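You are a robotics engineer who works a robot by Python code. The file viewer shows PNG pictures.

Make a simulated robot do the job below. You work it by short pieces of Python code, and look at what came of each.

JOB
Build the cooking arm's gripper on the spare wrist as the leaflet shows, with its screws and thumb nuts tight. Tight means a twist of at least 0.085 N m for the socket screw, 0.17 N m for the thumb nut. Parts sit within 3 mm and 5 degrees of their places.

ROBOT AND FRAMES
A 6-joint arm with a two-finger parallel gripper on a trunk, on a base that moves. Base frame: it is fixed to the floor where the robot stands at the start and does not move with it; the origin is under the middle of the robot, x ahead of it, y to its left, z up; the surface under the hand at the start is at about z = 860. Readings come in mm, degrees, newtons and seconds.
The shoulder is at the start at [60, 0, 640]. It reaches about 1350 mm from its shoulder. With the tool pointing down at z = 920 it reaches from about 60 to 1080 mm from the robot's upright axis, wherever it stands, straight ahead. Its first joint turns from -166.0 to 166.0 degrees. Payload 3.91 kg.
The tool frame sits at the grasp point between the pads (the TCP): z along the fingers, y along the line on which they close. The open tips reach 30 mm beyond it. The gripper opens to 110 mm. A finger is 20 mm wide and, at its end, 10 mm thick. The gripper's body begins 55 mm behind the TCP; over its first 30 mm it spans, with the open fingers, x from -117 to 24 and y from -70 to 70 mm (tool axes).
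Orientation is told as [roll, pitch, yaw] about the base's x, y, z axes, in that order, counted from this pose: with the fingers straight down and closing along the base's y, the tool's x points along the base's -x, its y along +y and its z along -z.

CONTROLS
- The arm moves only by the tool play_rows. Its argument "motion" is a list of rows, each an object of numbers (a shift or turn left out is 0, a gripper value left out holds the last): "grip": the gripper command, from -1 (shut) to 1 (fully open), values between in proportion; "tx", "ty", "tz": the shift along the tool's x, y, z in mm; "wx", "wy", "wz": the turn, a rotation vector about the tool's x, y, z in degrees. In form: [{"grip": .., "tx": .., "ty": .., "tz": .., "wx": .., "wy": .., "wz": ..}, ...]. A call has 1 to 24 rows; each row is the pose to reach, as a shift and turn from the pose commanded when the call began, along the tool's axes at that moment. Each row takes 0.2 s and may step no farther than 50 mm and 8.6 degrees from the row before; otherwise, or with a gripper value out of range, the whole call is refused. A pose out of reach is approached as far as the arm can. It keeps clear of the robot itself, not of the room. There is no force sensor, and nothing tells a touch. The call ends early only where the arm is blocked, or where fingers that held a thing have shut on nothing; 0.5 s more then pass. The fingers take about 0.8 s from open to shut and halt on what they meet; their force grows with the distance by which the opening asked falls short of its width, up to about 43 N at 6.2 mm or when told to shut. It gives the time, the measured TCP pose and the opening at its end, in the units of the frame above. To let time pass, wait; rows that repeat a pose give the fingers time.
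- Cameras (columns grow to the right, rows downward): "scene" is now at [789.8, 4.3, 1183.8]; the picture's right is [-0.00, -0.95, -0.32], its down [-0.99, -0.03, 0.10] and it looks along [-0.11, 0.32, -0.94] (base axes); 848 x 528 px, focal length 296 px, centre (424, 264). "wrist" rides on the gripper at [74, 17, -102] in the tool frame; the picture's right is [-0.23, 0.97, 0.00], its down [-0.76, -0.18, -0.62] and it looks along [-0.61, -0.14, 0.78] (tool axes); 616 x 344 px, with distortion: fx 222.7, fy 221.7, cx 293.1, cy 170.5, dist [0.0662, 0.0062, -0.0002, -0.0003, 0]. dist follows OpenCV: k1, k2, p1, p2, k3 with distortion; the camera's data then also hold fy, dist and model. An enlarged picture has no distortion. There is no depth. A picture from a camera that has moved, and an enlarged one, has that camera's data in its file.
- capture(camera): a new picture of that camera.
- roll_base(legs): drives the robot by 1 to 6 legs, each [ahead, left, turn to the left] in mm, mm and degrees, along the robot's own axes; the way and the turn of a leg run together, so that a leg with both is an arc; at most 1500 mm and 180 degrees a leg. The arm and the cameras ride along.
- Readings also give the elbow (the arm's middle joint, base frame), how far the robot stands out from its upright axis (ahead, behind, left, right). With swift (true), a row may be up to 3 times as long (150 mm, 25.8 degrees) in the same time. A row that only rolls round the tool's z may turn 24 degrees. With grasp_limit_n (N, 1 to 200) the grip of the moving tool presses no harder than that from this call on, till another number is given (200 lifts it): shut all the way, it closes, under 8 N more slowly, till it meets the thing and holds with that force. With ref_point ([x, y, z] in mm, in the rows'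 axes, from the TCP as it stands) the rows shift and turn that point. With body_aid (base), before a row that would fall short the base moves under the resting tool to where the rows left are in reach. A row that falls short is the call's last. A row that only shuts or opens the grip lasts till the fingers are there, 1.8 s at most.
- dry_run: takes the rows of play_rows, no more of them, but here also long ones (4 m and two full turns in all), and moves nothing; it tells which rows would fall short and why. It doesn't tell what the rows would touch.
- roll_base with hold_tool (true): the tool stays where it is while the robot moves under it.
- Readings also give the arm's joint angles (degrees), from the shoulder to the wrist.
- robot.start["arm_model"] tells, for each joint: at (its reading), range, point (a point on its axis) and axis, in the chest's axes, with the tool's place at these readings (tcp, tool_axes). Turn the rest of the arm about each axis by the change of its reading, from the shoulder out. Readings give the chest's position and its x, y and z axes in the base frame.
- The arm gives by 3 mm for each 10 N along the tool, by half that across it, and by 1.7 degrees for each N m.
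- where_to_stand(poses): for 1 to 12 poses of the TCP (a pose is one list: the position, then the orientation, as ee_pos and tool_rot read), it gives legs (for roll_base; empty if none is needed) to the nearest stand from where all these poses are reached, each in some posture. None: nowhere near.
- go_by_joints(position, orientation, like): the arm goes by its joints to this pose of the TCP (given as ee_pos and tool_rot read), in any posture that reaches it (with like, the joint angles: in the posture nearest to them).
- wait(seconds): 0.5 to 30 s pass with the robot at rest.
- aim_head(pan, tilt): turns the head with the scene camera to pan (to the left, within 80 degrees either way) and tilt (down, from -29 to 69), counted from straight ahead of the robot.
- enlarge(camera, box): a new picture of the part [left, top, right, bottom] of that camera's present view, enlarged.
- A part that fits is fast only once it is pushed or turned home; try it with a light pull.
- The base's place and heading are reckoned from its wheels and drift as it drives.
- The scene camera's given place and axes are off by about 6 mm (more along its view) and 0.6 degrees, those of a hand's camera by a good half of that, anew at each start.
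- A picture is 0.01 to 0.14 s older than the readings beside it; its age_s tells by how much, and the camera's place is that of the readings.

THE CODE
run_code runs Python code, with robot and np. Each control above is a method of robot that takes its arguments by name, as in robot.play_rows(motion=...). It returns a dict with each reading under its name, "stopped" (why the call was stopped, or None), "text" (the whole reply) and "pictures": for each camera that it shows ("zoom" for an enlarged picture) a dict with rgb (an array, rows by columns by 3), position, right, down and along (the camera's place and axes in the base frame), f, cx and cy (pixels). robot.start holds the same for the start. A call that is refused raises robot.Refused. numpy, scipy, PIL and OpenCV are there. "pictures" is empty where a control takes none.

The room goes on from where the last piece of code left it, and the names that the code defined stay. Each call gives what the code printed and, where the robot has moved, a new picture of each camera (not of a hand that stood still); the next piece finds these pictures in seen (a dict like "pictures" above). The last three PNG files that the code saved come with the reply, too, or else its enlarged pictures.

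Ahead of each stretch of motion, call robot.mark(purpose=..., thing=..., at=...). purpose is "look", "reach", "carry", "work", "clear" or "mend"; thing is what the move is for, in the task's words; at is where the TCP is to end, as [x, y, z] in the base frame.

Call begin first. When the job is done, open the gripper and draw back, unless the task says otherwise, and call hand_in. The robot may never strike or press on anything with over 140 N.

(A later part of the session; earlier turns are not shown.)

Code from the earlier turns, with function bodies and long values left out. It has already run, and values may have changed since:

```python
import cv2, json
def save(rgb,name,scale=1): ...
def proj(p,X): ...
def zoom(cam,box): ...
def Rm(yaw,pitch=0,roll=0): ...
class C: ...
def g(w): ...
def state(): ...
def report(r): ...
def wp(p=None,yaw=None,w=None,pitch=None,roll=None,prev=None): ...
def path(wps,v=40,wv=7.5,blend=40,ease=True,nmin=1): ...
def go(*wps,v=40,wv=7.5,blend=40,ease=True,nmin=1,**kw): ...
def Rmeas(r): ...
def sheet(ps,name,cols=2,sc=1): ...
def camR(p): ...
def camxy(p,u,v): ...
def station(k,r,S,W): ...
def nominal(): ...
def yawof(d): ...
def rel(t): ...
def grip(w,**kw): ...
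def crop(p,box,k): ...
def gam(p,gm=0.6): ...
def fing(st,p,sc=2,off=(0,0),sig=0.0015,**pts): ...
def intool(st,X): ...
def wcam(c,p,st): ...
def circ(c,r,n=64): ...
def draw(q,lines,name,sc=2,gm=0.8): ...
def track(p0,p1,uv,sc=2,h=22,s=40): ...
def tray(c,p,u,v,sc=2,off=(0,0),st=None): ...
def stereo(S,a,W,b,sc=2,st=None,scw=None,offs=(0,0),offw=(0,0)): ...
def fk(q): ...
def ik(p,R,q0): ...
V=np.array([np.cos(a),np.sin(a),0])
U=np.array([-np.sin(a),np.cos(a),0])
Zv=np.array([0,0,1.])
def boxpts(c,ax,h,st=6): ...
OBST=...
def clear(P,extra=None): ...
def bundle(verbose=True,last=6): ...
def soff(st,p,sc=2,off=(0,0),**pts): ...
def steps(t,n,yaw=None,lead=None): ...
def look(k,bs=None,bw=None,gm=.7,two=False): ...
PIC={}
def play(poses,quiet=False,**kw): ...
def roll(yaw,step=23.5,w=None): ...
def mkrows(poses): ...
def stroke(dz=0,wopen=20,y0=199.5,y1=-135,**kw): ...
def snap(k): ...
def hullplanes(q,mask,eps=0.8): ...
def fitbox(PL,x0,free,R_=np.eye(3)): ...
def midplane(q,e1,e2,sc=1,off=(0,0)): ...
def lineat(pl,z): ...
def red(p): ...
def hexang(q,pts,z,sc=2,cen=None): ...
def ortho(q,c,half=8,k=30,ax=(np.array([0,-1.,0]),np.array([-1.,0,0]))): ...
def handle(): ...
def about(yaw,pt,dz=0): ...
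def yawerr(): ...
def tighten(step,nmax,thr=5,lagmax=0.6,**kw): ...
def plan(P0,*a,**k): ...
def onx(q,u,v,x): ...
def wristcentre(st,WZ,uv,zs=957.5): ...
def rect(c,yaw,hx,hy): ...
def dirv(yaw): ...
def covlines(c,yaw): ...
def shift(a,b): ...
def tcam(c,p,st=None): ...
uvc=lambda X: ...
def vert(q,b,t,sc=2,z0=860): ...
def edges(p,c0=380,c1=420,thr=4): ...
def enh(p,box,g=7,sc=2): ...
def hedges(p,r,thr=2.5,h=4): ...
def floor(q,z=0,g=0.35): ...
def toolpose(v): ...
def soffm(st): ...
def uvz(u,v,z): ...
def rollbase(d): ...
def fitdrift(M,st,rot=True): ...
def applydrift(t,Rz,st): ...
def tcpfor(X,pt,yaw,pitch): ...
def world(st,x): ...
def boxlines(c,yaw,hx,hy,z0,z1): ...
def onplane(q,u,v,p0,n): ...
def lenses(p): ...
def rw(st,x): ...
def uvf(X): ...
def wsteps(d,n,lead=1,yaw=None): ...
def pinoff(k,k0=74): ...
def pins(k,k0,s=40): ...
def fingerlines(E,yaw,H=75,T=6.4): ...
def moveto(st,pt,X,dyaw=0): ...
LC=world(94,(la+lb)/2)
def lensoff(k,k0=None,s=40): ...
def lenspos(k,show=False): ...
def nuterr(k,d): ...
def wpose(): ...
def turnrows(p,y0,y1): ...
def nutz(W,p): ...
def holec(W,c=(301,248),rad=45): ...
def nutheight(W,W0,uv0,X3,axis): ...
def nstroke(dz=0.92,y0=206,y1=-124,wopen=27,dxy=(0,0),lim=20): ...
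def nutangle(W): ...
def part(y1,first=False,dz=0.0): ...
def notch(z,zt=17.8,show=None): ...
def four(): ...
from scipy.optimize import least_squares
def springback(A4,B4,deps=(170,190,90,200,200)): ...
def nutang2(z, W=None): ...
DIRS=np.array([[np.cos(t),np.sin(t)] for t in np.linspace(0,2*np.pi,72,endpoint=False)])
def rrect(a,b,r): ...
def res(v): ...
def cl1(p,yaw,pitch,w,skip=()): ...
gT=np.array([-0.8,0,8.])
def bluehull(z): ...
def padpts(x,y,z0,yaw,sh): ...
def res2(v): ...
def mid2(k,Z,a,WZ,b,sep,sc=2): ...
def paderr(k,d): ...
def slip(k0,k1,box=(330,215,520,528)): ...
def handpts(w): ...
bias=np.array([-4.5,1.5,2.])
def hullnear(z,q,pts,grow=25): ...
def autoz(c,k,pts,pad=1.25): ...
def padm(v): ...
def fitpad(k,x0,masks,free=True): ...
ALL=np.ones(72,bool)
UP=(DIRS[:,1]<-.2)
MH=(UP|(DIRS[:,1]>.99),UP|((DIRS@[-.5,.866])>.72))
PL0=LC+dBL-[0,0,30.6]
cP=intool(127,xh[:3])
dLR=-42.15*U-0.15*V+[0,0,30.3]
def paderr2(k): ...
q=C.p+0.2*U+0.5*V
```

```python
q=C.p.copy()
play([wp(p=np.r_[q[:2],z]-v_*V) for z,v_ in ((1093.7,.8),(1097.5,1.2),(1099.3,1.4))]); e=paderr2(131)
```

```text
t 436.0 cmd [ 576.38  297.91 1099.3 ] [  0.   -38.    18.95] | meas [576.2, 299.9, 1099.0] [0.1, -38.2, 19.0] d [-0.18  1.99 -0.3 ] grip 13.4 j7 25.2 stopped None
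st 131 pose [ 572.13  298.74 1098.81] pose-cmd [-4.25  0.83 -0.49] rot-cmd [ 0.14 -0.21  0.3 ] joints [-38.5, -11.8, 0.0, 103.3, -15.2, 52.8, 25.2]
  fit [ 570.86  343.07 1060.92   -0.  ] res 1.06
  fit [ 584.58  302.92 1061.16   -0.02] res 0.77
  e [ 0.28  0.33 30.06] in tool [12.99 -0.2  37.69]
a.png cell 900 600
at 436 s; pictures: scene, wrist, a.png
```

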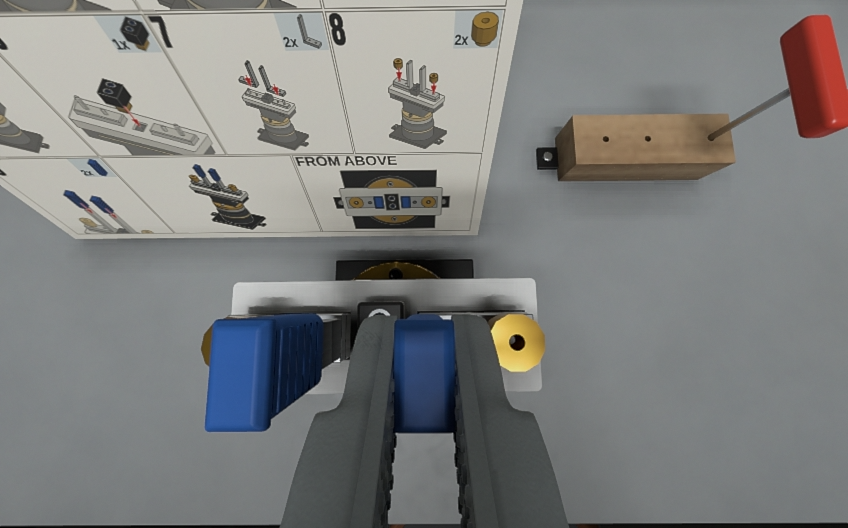

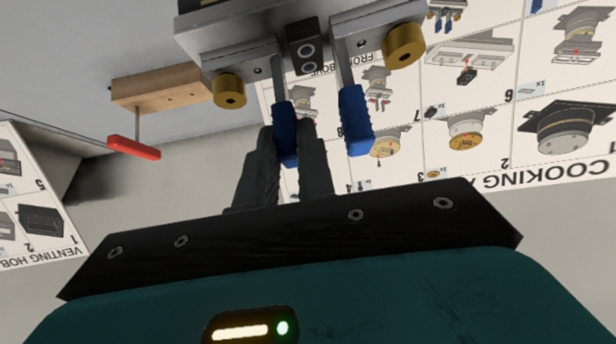

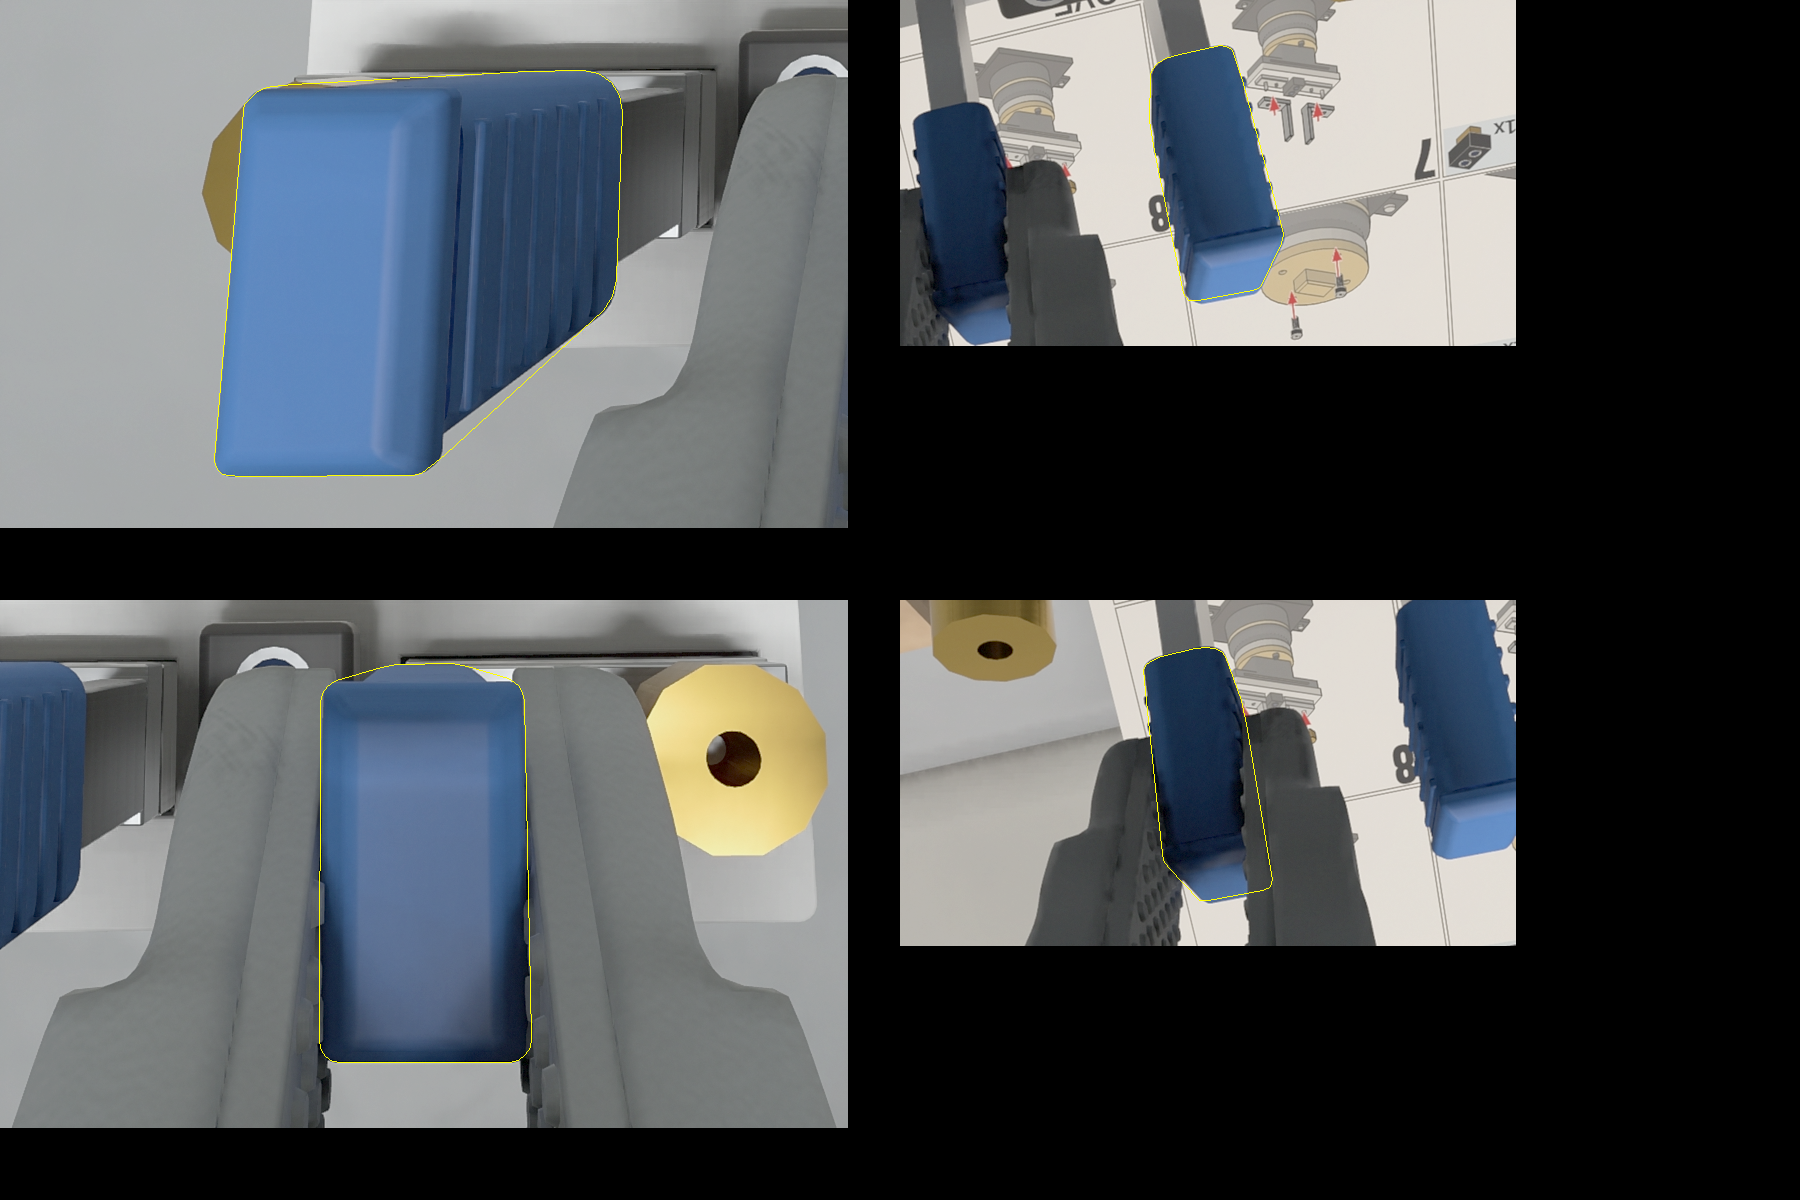

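```python
LFa=zoom('scene',[310,150,470,240]); LFb=zoom('scene',[155,150,305,240])
end=C.p-165*V+20*U+[0,0,35]
P0=np.array([wp(w=26)])
P=plan(P0,[dict(p=C.p-55*V+[0,0,28]),dict(p=end,w=100)],v=40,blend=25)
print(clear(P+np.r_[bias,0,0,0,0]))
robot.mark(purpose='clear',thing='second blue pad',at=[float(x) for x in end])
play(P[:1]); play(P[1:])
PIC[132]=snap(132); sheet([gam(LFa,.8),gam(LFb,.8)],'a.png')
```

```text
rows 8 clearance {'asm': (39, 0), 'bladeR': (1, 0), 'bladeL': (13, 0), 'col': (97, 0), 'nuts': (29, 0), 'padL': (7, 0)}
1
t 436.6 cmd [ 576.38  297.91 1099.3 ] [  0.   -38.    18.95] | meas [575.8, 300.6, 1101.3] [-0.3, -38.1, 19.2] d [-0.58  2.69  2.  ] grip 25.4 j7 25.0 stopped None
t 439.2 cmd [ 414.17  261.68 1134.3 ] [  0.   -38.    18.95] | meas [414.0, 263.7, 1136.3] [-0.1, -38.5, 19.0] d [-0.17  2.02  2.  ] grip 100.2 j7 36.7 stopped None
st 132 pose [ 410.4   260.95 1135.76] pose-cmd [-3.78 -0.74  1.46] rot-cmd [ 0.06 -0.48  0.29] joints [-51.3, -24.9, 0.0, 109.2, -22.0, 63.8, 36.7]
a.png cell 900 600
at 439 s; pictures: scene, wrist, a.png
```

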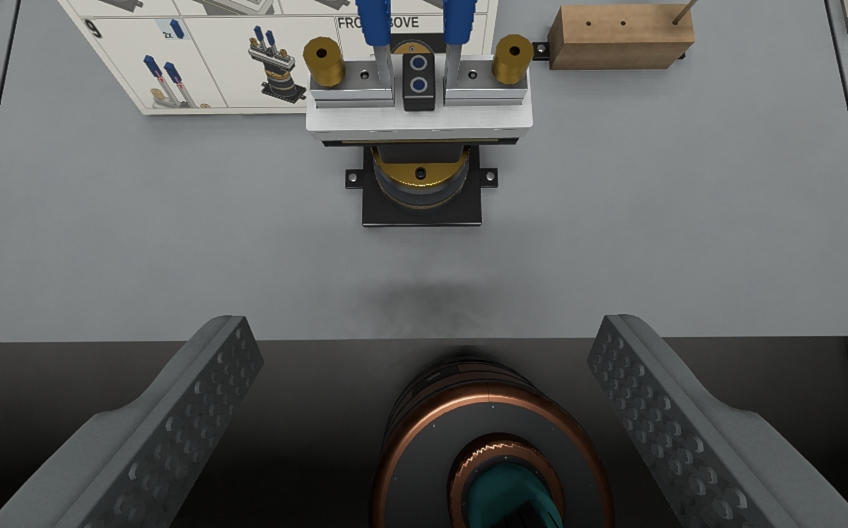

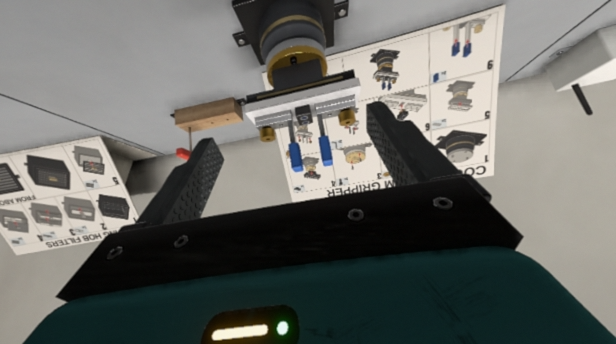

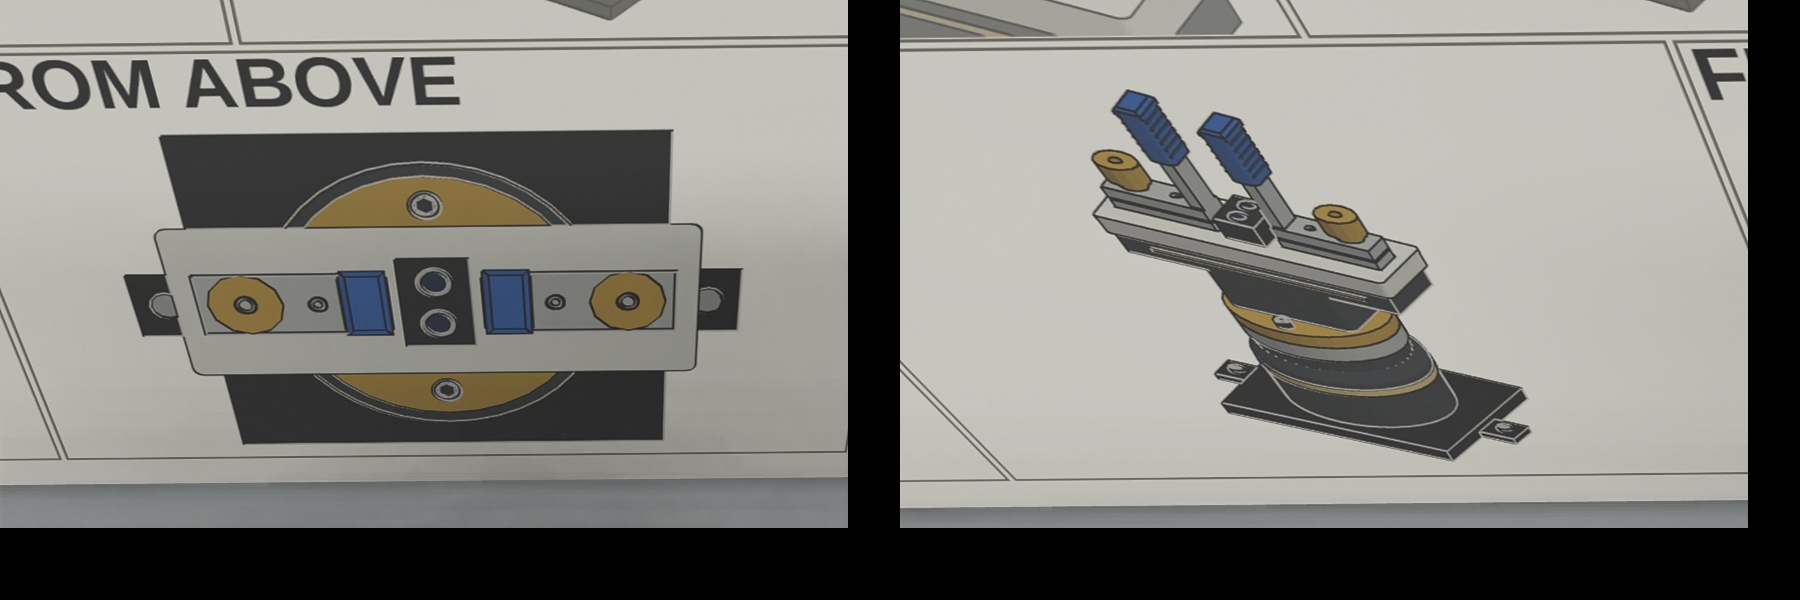

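```python
F1=zoom('scene',[270,0,570,230]); F2=zoom('wrist',[170,25,430,180]); F3=zoom('wrist',[235,65,375,150])
save(gam(F1,.75)['rgb'],'a.png',2); save(np.ascontiguousarray(gam(F2,.75)['rgb'][::-1,::-1]),'b.png',2); save(np.ascontiguousarray(gam(F3,.75)['rgb'][::-1,::-1]),'c.png',2)
q=wcam('w',F2,132)
for n,x0 in (('left',PL0),('right',PL0-42.15*U)):
    s_=(hullnear(F2,q,padm(np.r_[x0,0]),8)@DIRS.T).max(0)
    s=least_squares(lambda v:(proj(q,padm(np.r_[x0+v[0]*U+v[1]*Zv,0]))@DIRS.T).max(0)-s_,[0,0],loss='soft_l1'); print(n,'pad offset (U,z)',s.x.round(2))
```

```text
left pad offset (U,z) [0.39 0.74]
right pad offset (U,z) [0.03 1.6 ]
at 439 s; pictures: a.png, b.png, c.png
```

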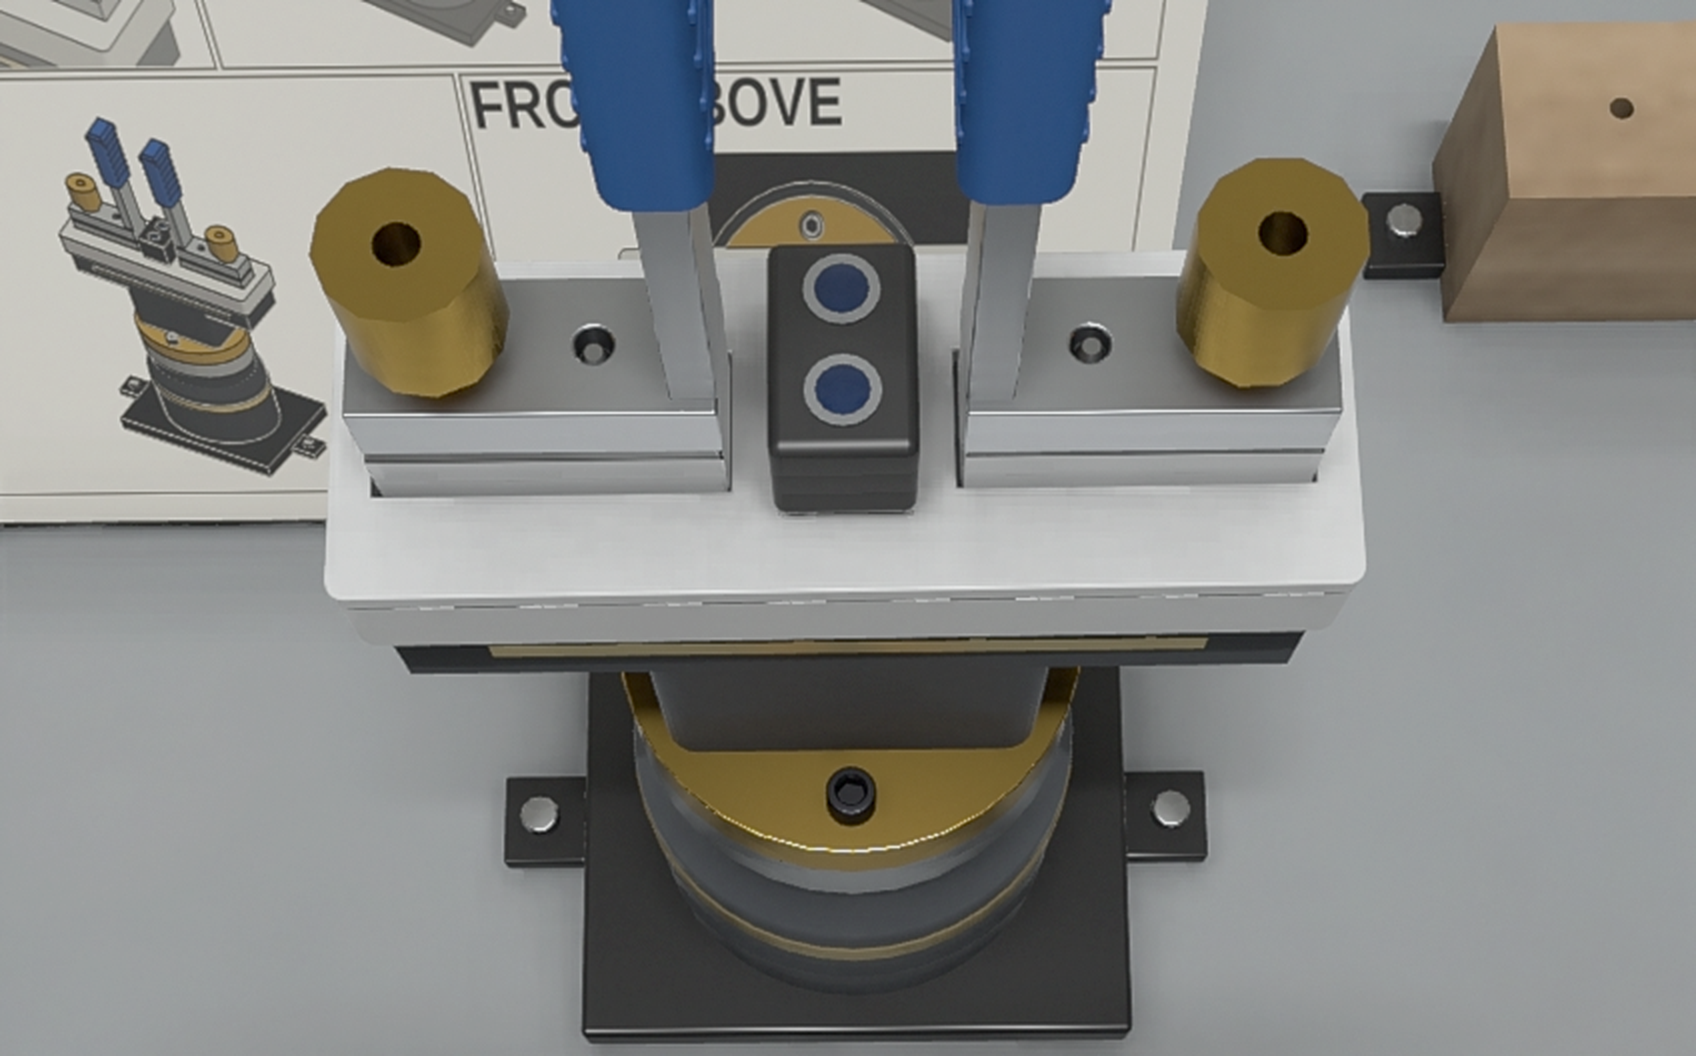

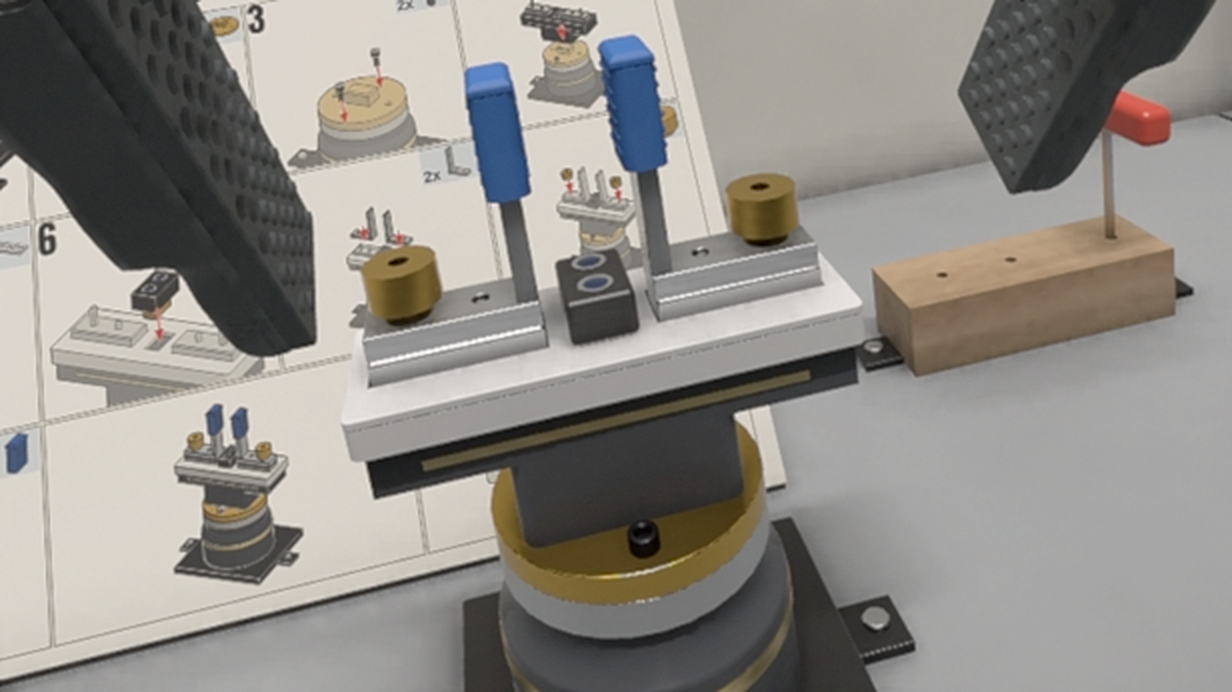

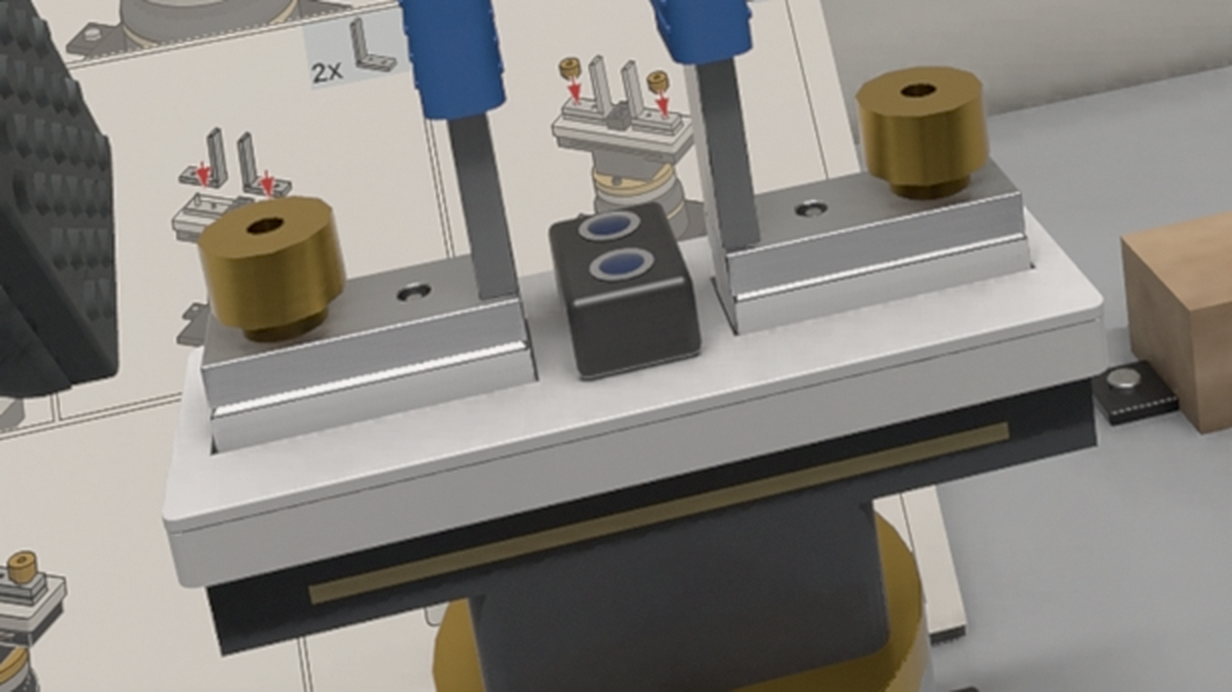

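```python
F4=zoom('wrist',[258,116,362,174]); F5=zoom('scene',[346,0,487,88]); q=wcam('w',F4,132); qs=wcam('s',F5,132); DN=DIRS[:,1]>.6
for n,x0 in (('left',PL0),('right',PL0-42.15*U)):
    s_=(hullnear(F4,q,padm(np.r_[x0,0]),12)@DIRS.T).max(0); s2=(hullnear(F5,qs,padm(np.r_[x0,0]),20)@DIRS.T).max(0)
    s=least_squares(lambda v:np.r_[((proj(q,padm(np.r_[x0+v[0]*U+v[1]*Zv+v[2]*V,0]))@DIRS.T).max(0)-s_),((proj(qs,padm(np.r_[x0+v[0]*U+v[1]*Zv+v[2]*V,0]))@DIRS.T).max(0)-s2)[DN]],[0,0,0],loss='soft_l1'); print(n,'pad offset (U,z,V)',s.x.round(2),np.abs(s.fun).mean().round(2))
for n,a_,b_ in (('nutL',(396,244.5),(1232-265.5,692-225.5)),('nutR',(1283,233.5),(1232-918.5,692-90))):
    x=stereo(F1,a_,F3,b_,sc=2,st=132); print(n,uvf(world(132,x)-LC),x[3].round(2))
save(np.ascontiguousarray(gam(F4,.75)['rgb'][::-1,::-1]),'a.png',2)
```

```text
left pad offset (U,z,V) [ 0.06  1.13 -0.92] 1.07
right pad offset (U,z,V) [ 0.16  2.43 -1.73] 0.93
nutL [58.02 -0.42 17.37] 0.33
nutR [-57.59  -0.35  17.56] 0.12
at 439 s; pictures: a.png
```

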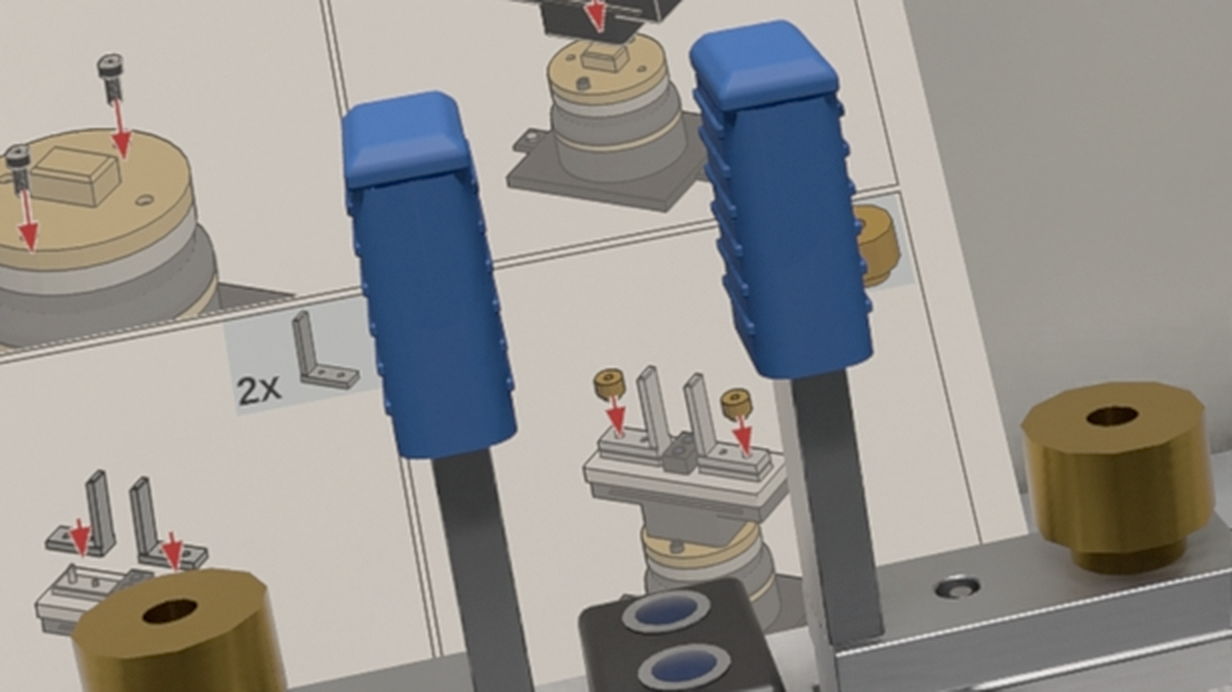

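```python
def edgez(q,u0,v0,z0,half=4,ch='blue'):
    zs=np.arange(-half,half,.05); X=LC+v0*V+(u0+np.linspace(-2,2,15))[None,:,None]*U+(z0+zs)[:,None,None]*Zv
    uv=(proj(q,X.reshape(-1,3))-.5).astype(np.float32).reshape(len(zs),15,2); a=cv2.remap(q['rgb'].astype(np.float32),uv[...,0],uv[...,1],cv2.INTER_LINEAR).mean(1)
    f=a[:,2]-a[:,0] if ch=='blue' else a[:,0]; f=(f-f[:15].mean())/(f[-15:].mean()-f[:15].mean()); return round(z0+half-np.clip(f,0,1).sum()*.05,2)
out=[]
for k,z in ((127,PIC[127][1]),(130,PIC[130][1]),(131,PIC[131][1]),(132,PIC[132][1]),(132,F4),(132,F3)):
    q=wcam('w',z,k); print(k,[edgez(q,u,-12.4,34.2,3) for u in (21.3,-20.85)],[edgez(q,u,-12.4,34.2,3,'r') for u in (21.3,-20.85)])
    out.append(gam(ortho(q,LC-12.4*V+[0,0,35],half=45,k=7,ax=(-U,-Zv)),.6)['rgb'])
save(np.vstack([np.hstack(out[1:3]),np.hstack(out[3:5])]),'a.png',1)
o=gam(ortho(qs,LC-12.4*V+[0,0,20],half=35,k=14,ax=(-U,-Zv)),.6)['rgb']; save(o,'b.png',1); print([edgez(qs,u,-12.4,34.2,3) for u in (21.3,-20.85)])
```

```text
127 [np.float32(34.04), np.float32(34.48)] [np.float32(33.96), np.float32(34.53)]
130 [np.float32(34.0), np.float32(33.86)] [np.float32(33.91), np.float32(33.76)]
131 [np.float32(33.85), np.float32(33.82)] [np.float32(33.8), np.float32(33.69)]
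132 [np.float32(34.38), np.float32(34.75)] [np.float32(34.08), np.float32(35.2)]
132 [np.float32(34.3), np.float32(35.23)] [np.float32(34.23), np.float32(34.89)]
132 [np.float32(34.24), np.float32(35.13)] [np.float32(34.2), np.float32(34.75)]
[np.float32(34.18), np.float32(34.65)]
at 439 s; pictures: a.png, b.png
```

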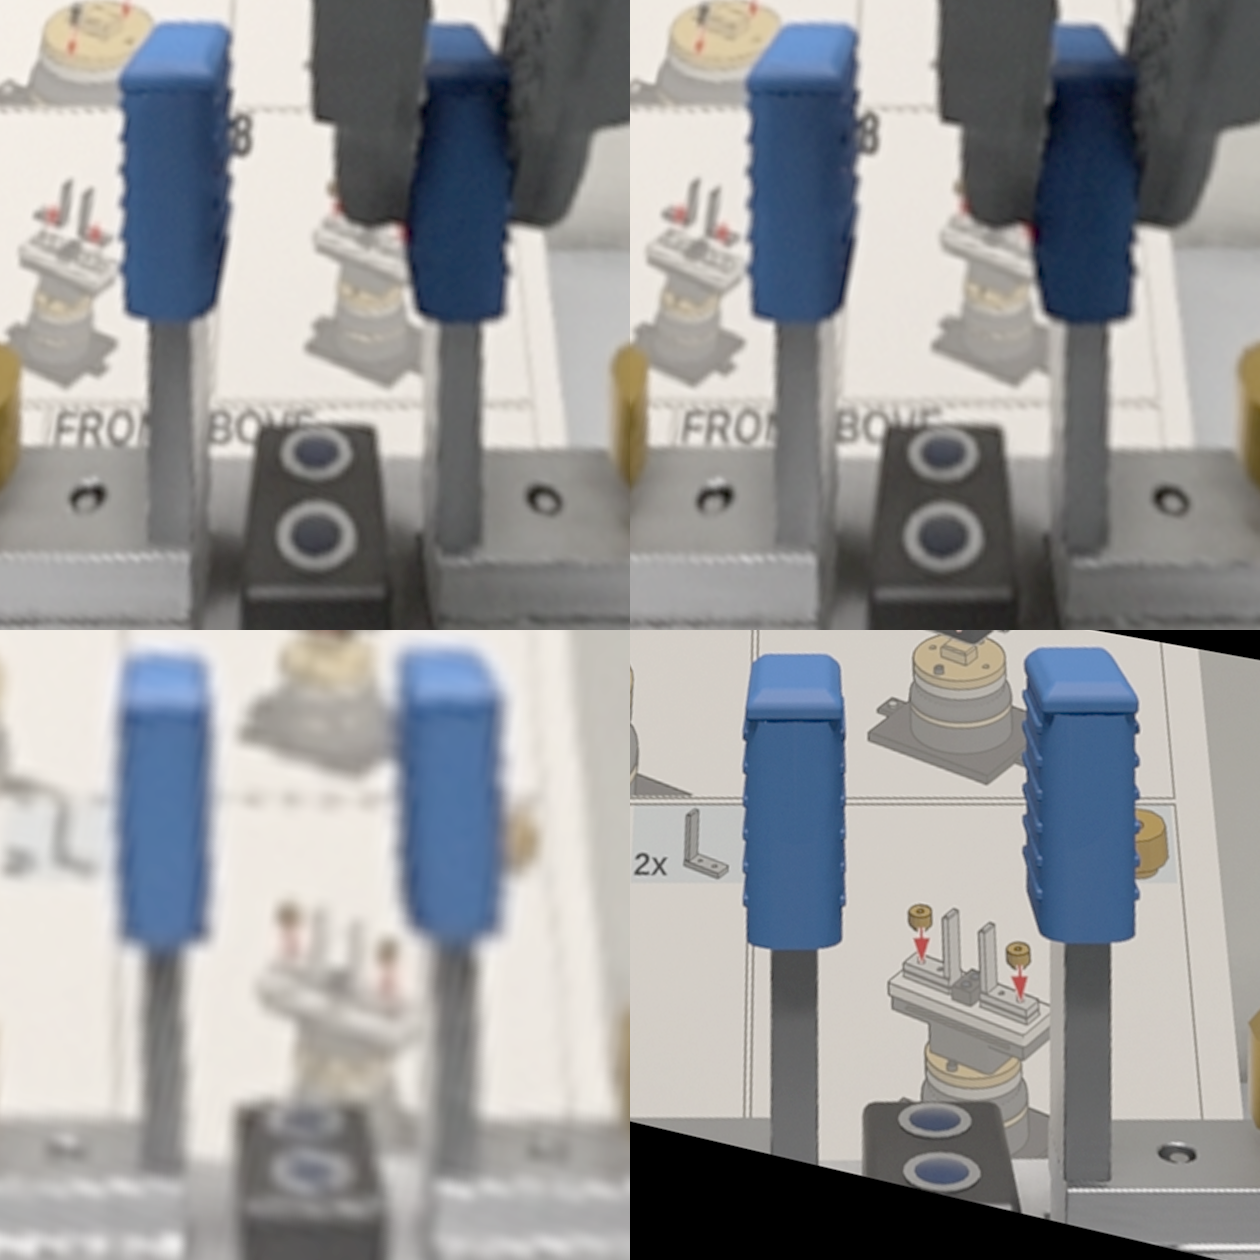

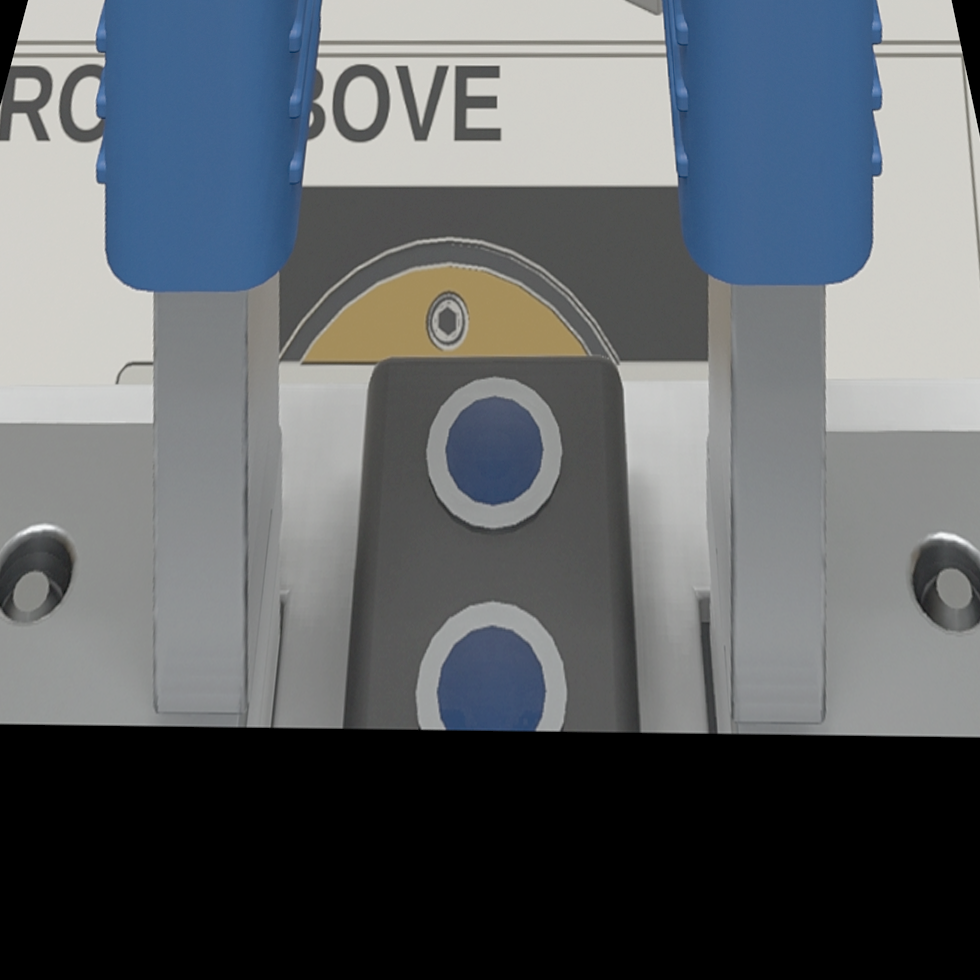

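```python
PR0=PL0-42.15*U+[0,0,1.0]; bias=np.array([-4.0,1.3,2.6])
OBST['padR']=OBST['padL']-42.15*U
tg=tcpfor(PR0+[0,0,35.9],gT,19.5,0)-bias; hov=tg+[0,0,34]
P=path([dict(p=hov+[0,0,26]-35*V,pitch=-3,yaw=19.1,w=30),dict(p=hov,pitch=0,w=28)],v=44,wv=8.2,blend=30)
assert clear(P+np.r_[bias,0,0,0,0])>=8
robot.mark(purpose='mend',thing='second blue pad',at=[float(x) for x in tg])
play(P); PIC[133]=snap(133); xl,i1=fitpad(133,PL0,(ALL,ALL)); xr,i2=fitpad(133,PR0,(ALL,ALL)); L=lenspos(133); print(uvf(xl[:3]-L),uvf(xr[:3]-L),intool(133,xr[:3])); sheet(i1+i2,'a.png')
```

```text
rows 7 clearance {'asm': (76, 6), 'bladeR': (19, 6), 'bladeL': (22, 6), 'nuts': (65, 6), 'padL': (17, 6), 'padR': (15, 6)}
t 440.9 cmd [ 588.8   301.77 1136.86] [ 0.   0.  19.1] | meas [589.1, 304.5, 1137.6] [0.1, 0.0, 19.1] d [0.3  2.73 0.74] grip 29.1 j7 15.2 stopped None
st 133 pose [ 585.31  303.31 1137.84] pose-cmd [-3.49  1.54  0.98] rot-cmd [ 0.06 -0.04  0.31] joints [-34.1, 2.1, 0.0, 80.7, 0.0, 97.0, 15.2]
  fit [ 571.01  342.46 1061.62   -0.3 ] res 0.8
  fit [ 584.45  302.47 1062.81   -0.3 ] res 0.84
lens match 0.92 0.85 err 0.31
[21.29  0.27 33.57] [-20.89  -0.42  34.76] [ 1.17 -0.56 75.03]
a.png cell 900 600
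at 441 s; pictures: scene, wrist, a.png
```

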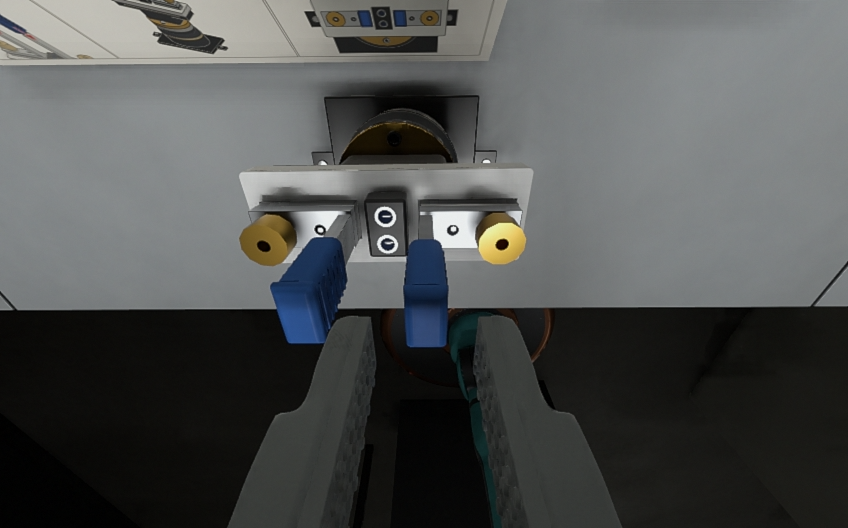

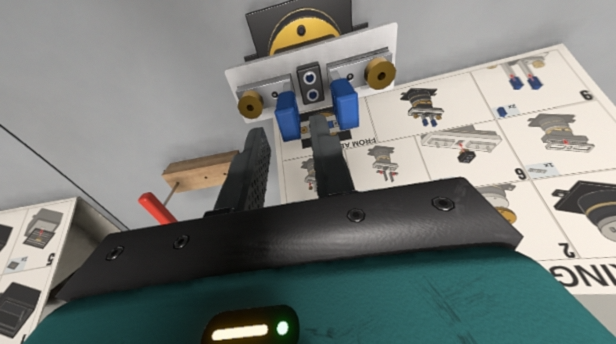

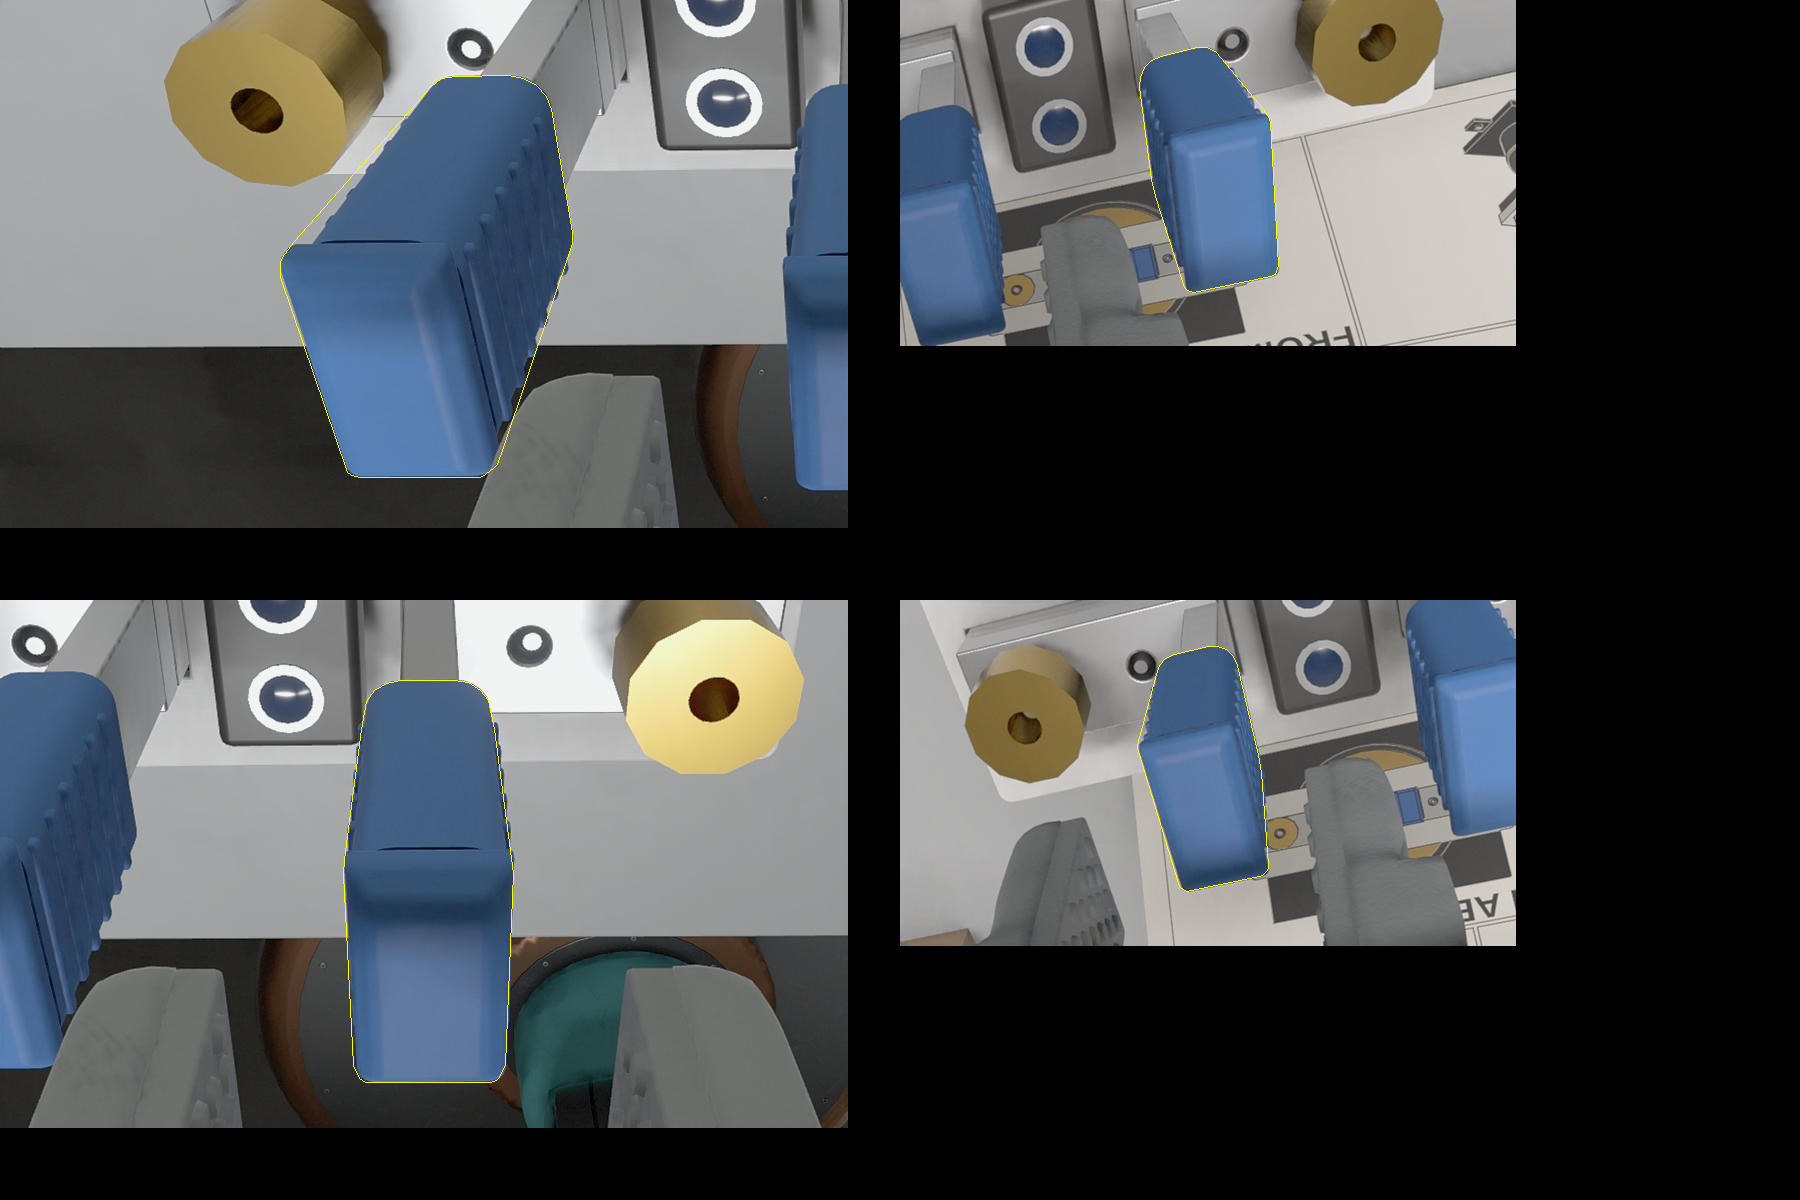

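```python
play(steps([1.4,-0.45,32],4,lead=2,yaw=18.5)); PIC[134]=snap(134)
MV=(UP|(DIRS[:,1]>.99),UP&(DIRS[:,0]<.5))
xr,i2=fitpad(134,PR0,MV,False); L=lenspos(134); print(uvf(xr[:3]-L),intool(134,xr[:3])); sheet(i2,'a.png')
```

```text
t 442.7 cmd [ 587.62  300.88 1104.86] [ 0.   0.  18.5] | meas [586.9, 303.2, 1106.6] [-0.1, 0.0, 18.6] d [-0.72  2.32  1.74] grip 29.1 j7 15.7 stopped None
st 134 pose [ 582.84  302.47 1106.75] pose-cmd [-4.78  1.59  1.89] rot-cmd [-0.02 -0.08  0.41] joints [-34.1, 1.3, 0.0, 84.9, -0.1, 93.6, 15.7]
  fit [ 584.2   303.15 1063.09   -0.  ] res 0.45
lens match 0.88 0.82 err 0.31
[-20.84  -0.37  34.87] [-1.44  0.23 43.66]
a.png cell 900 600
at 443 s; pictures: scene, wrist, a.png
```

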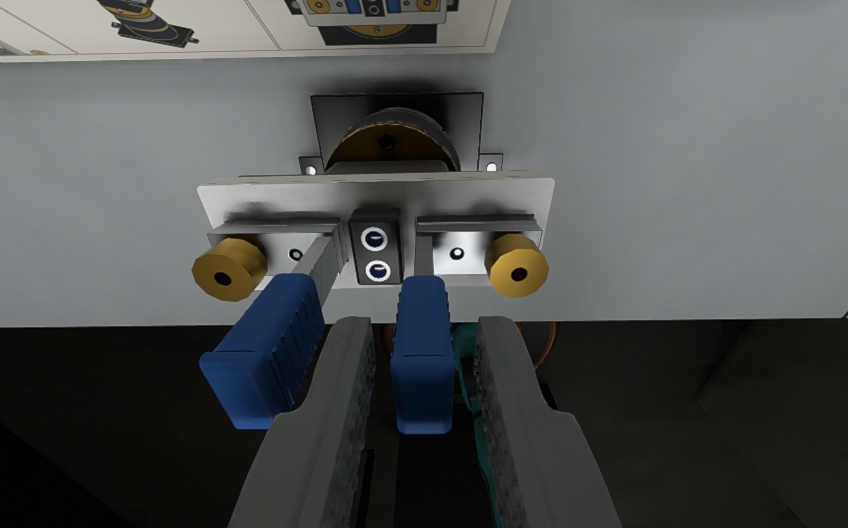

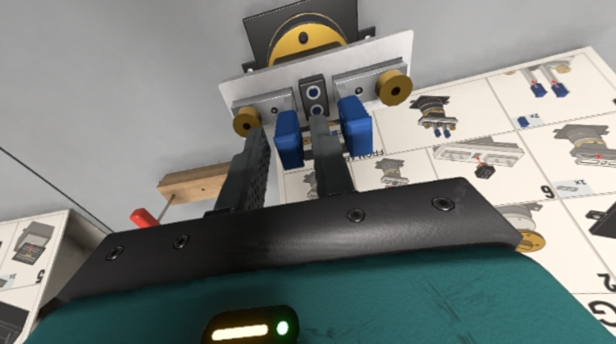

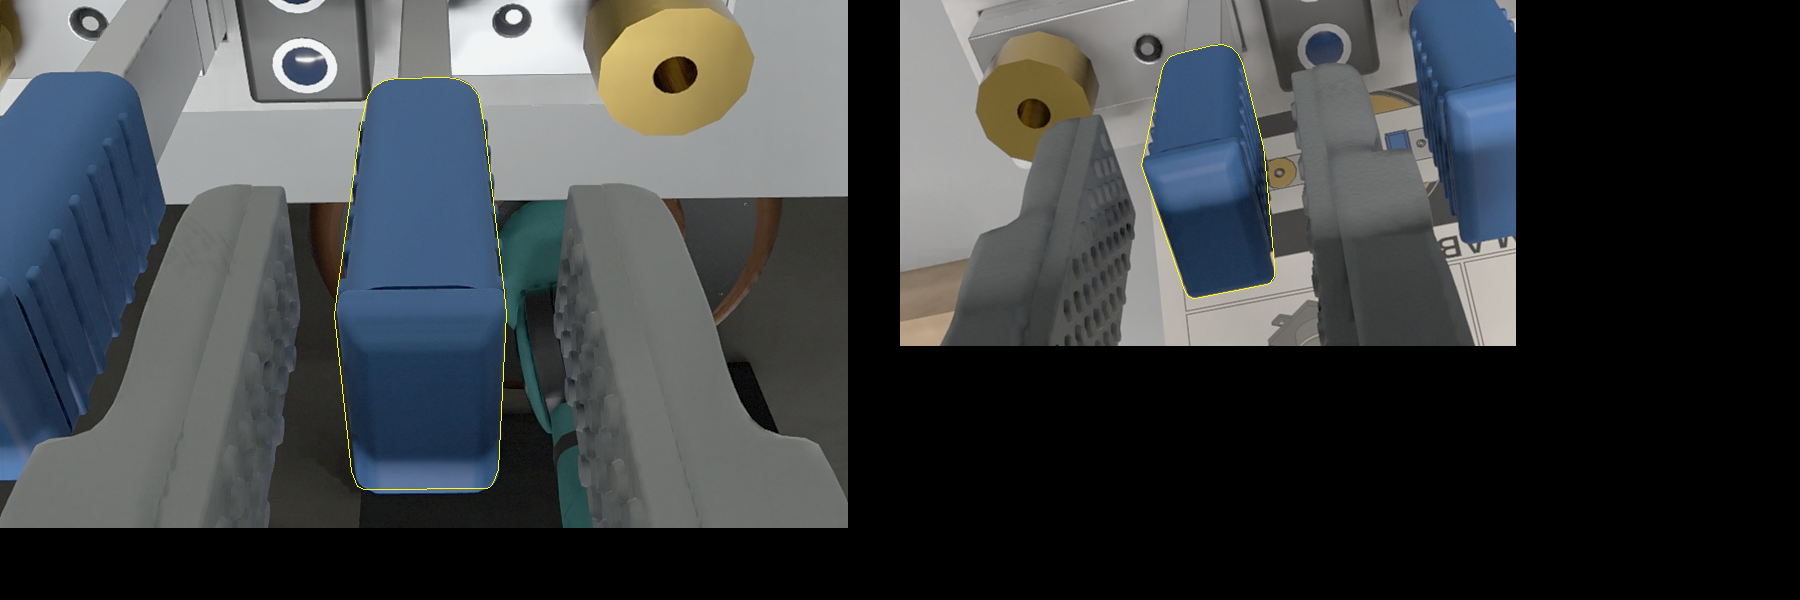

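```python
cP=intool(134,xr[:3]); cP[1]=0; G0=C.p.copy()
play([wp(w=0),wp(w=0,p=G0+[0,0,1.5]),wp(w=0,p=G0+[0,0,2.7])],grasp_limit_n=200)
def padst(k):
    PIC[k]=snap(k); xr,i2=fitpad(k,world(k,cP),MV,False); L=lenspos(k); e=uvf(xr[:3]-L); print('  pad',e,'in tool',intool(k,xr[:3])); sheet(i2,'a.png'); return e
e=padst(135)
```

```text
t 444.1 cmd [ 587.62  300.88 1107.56] [ 0.   0.  18.5] | meas [587.4, 303.4, 1108.9] [0.0, 0.1, 18.6] d [-0.22  2.52  1.34] grip 13.3 j7 15.6 stopped None
st 135 pose [ 582.88  301.88 1109.47] pose-cmd [-4.75  1.    1.91] rot-cmd [-0.02 -0.03  0.43] joints [-34.0, 1.3, 0.0, 84.5, -0.1, 94.0, 15.6]
  fit [ 584.4   302.2  1065.88   -0.  ] res 0.82
lens match 0.9 0.88 err 0.34
  pad [-21.46  -0.52  38.35] in tool [-1.53 -0.18 43.59]
a.png cell 900 600
at 444 s; pictures: scene, wrist, a.png
```

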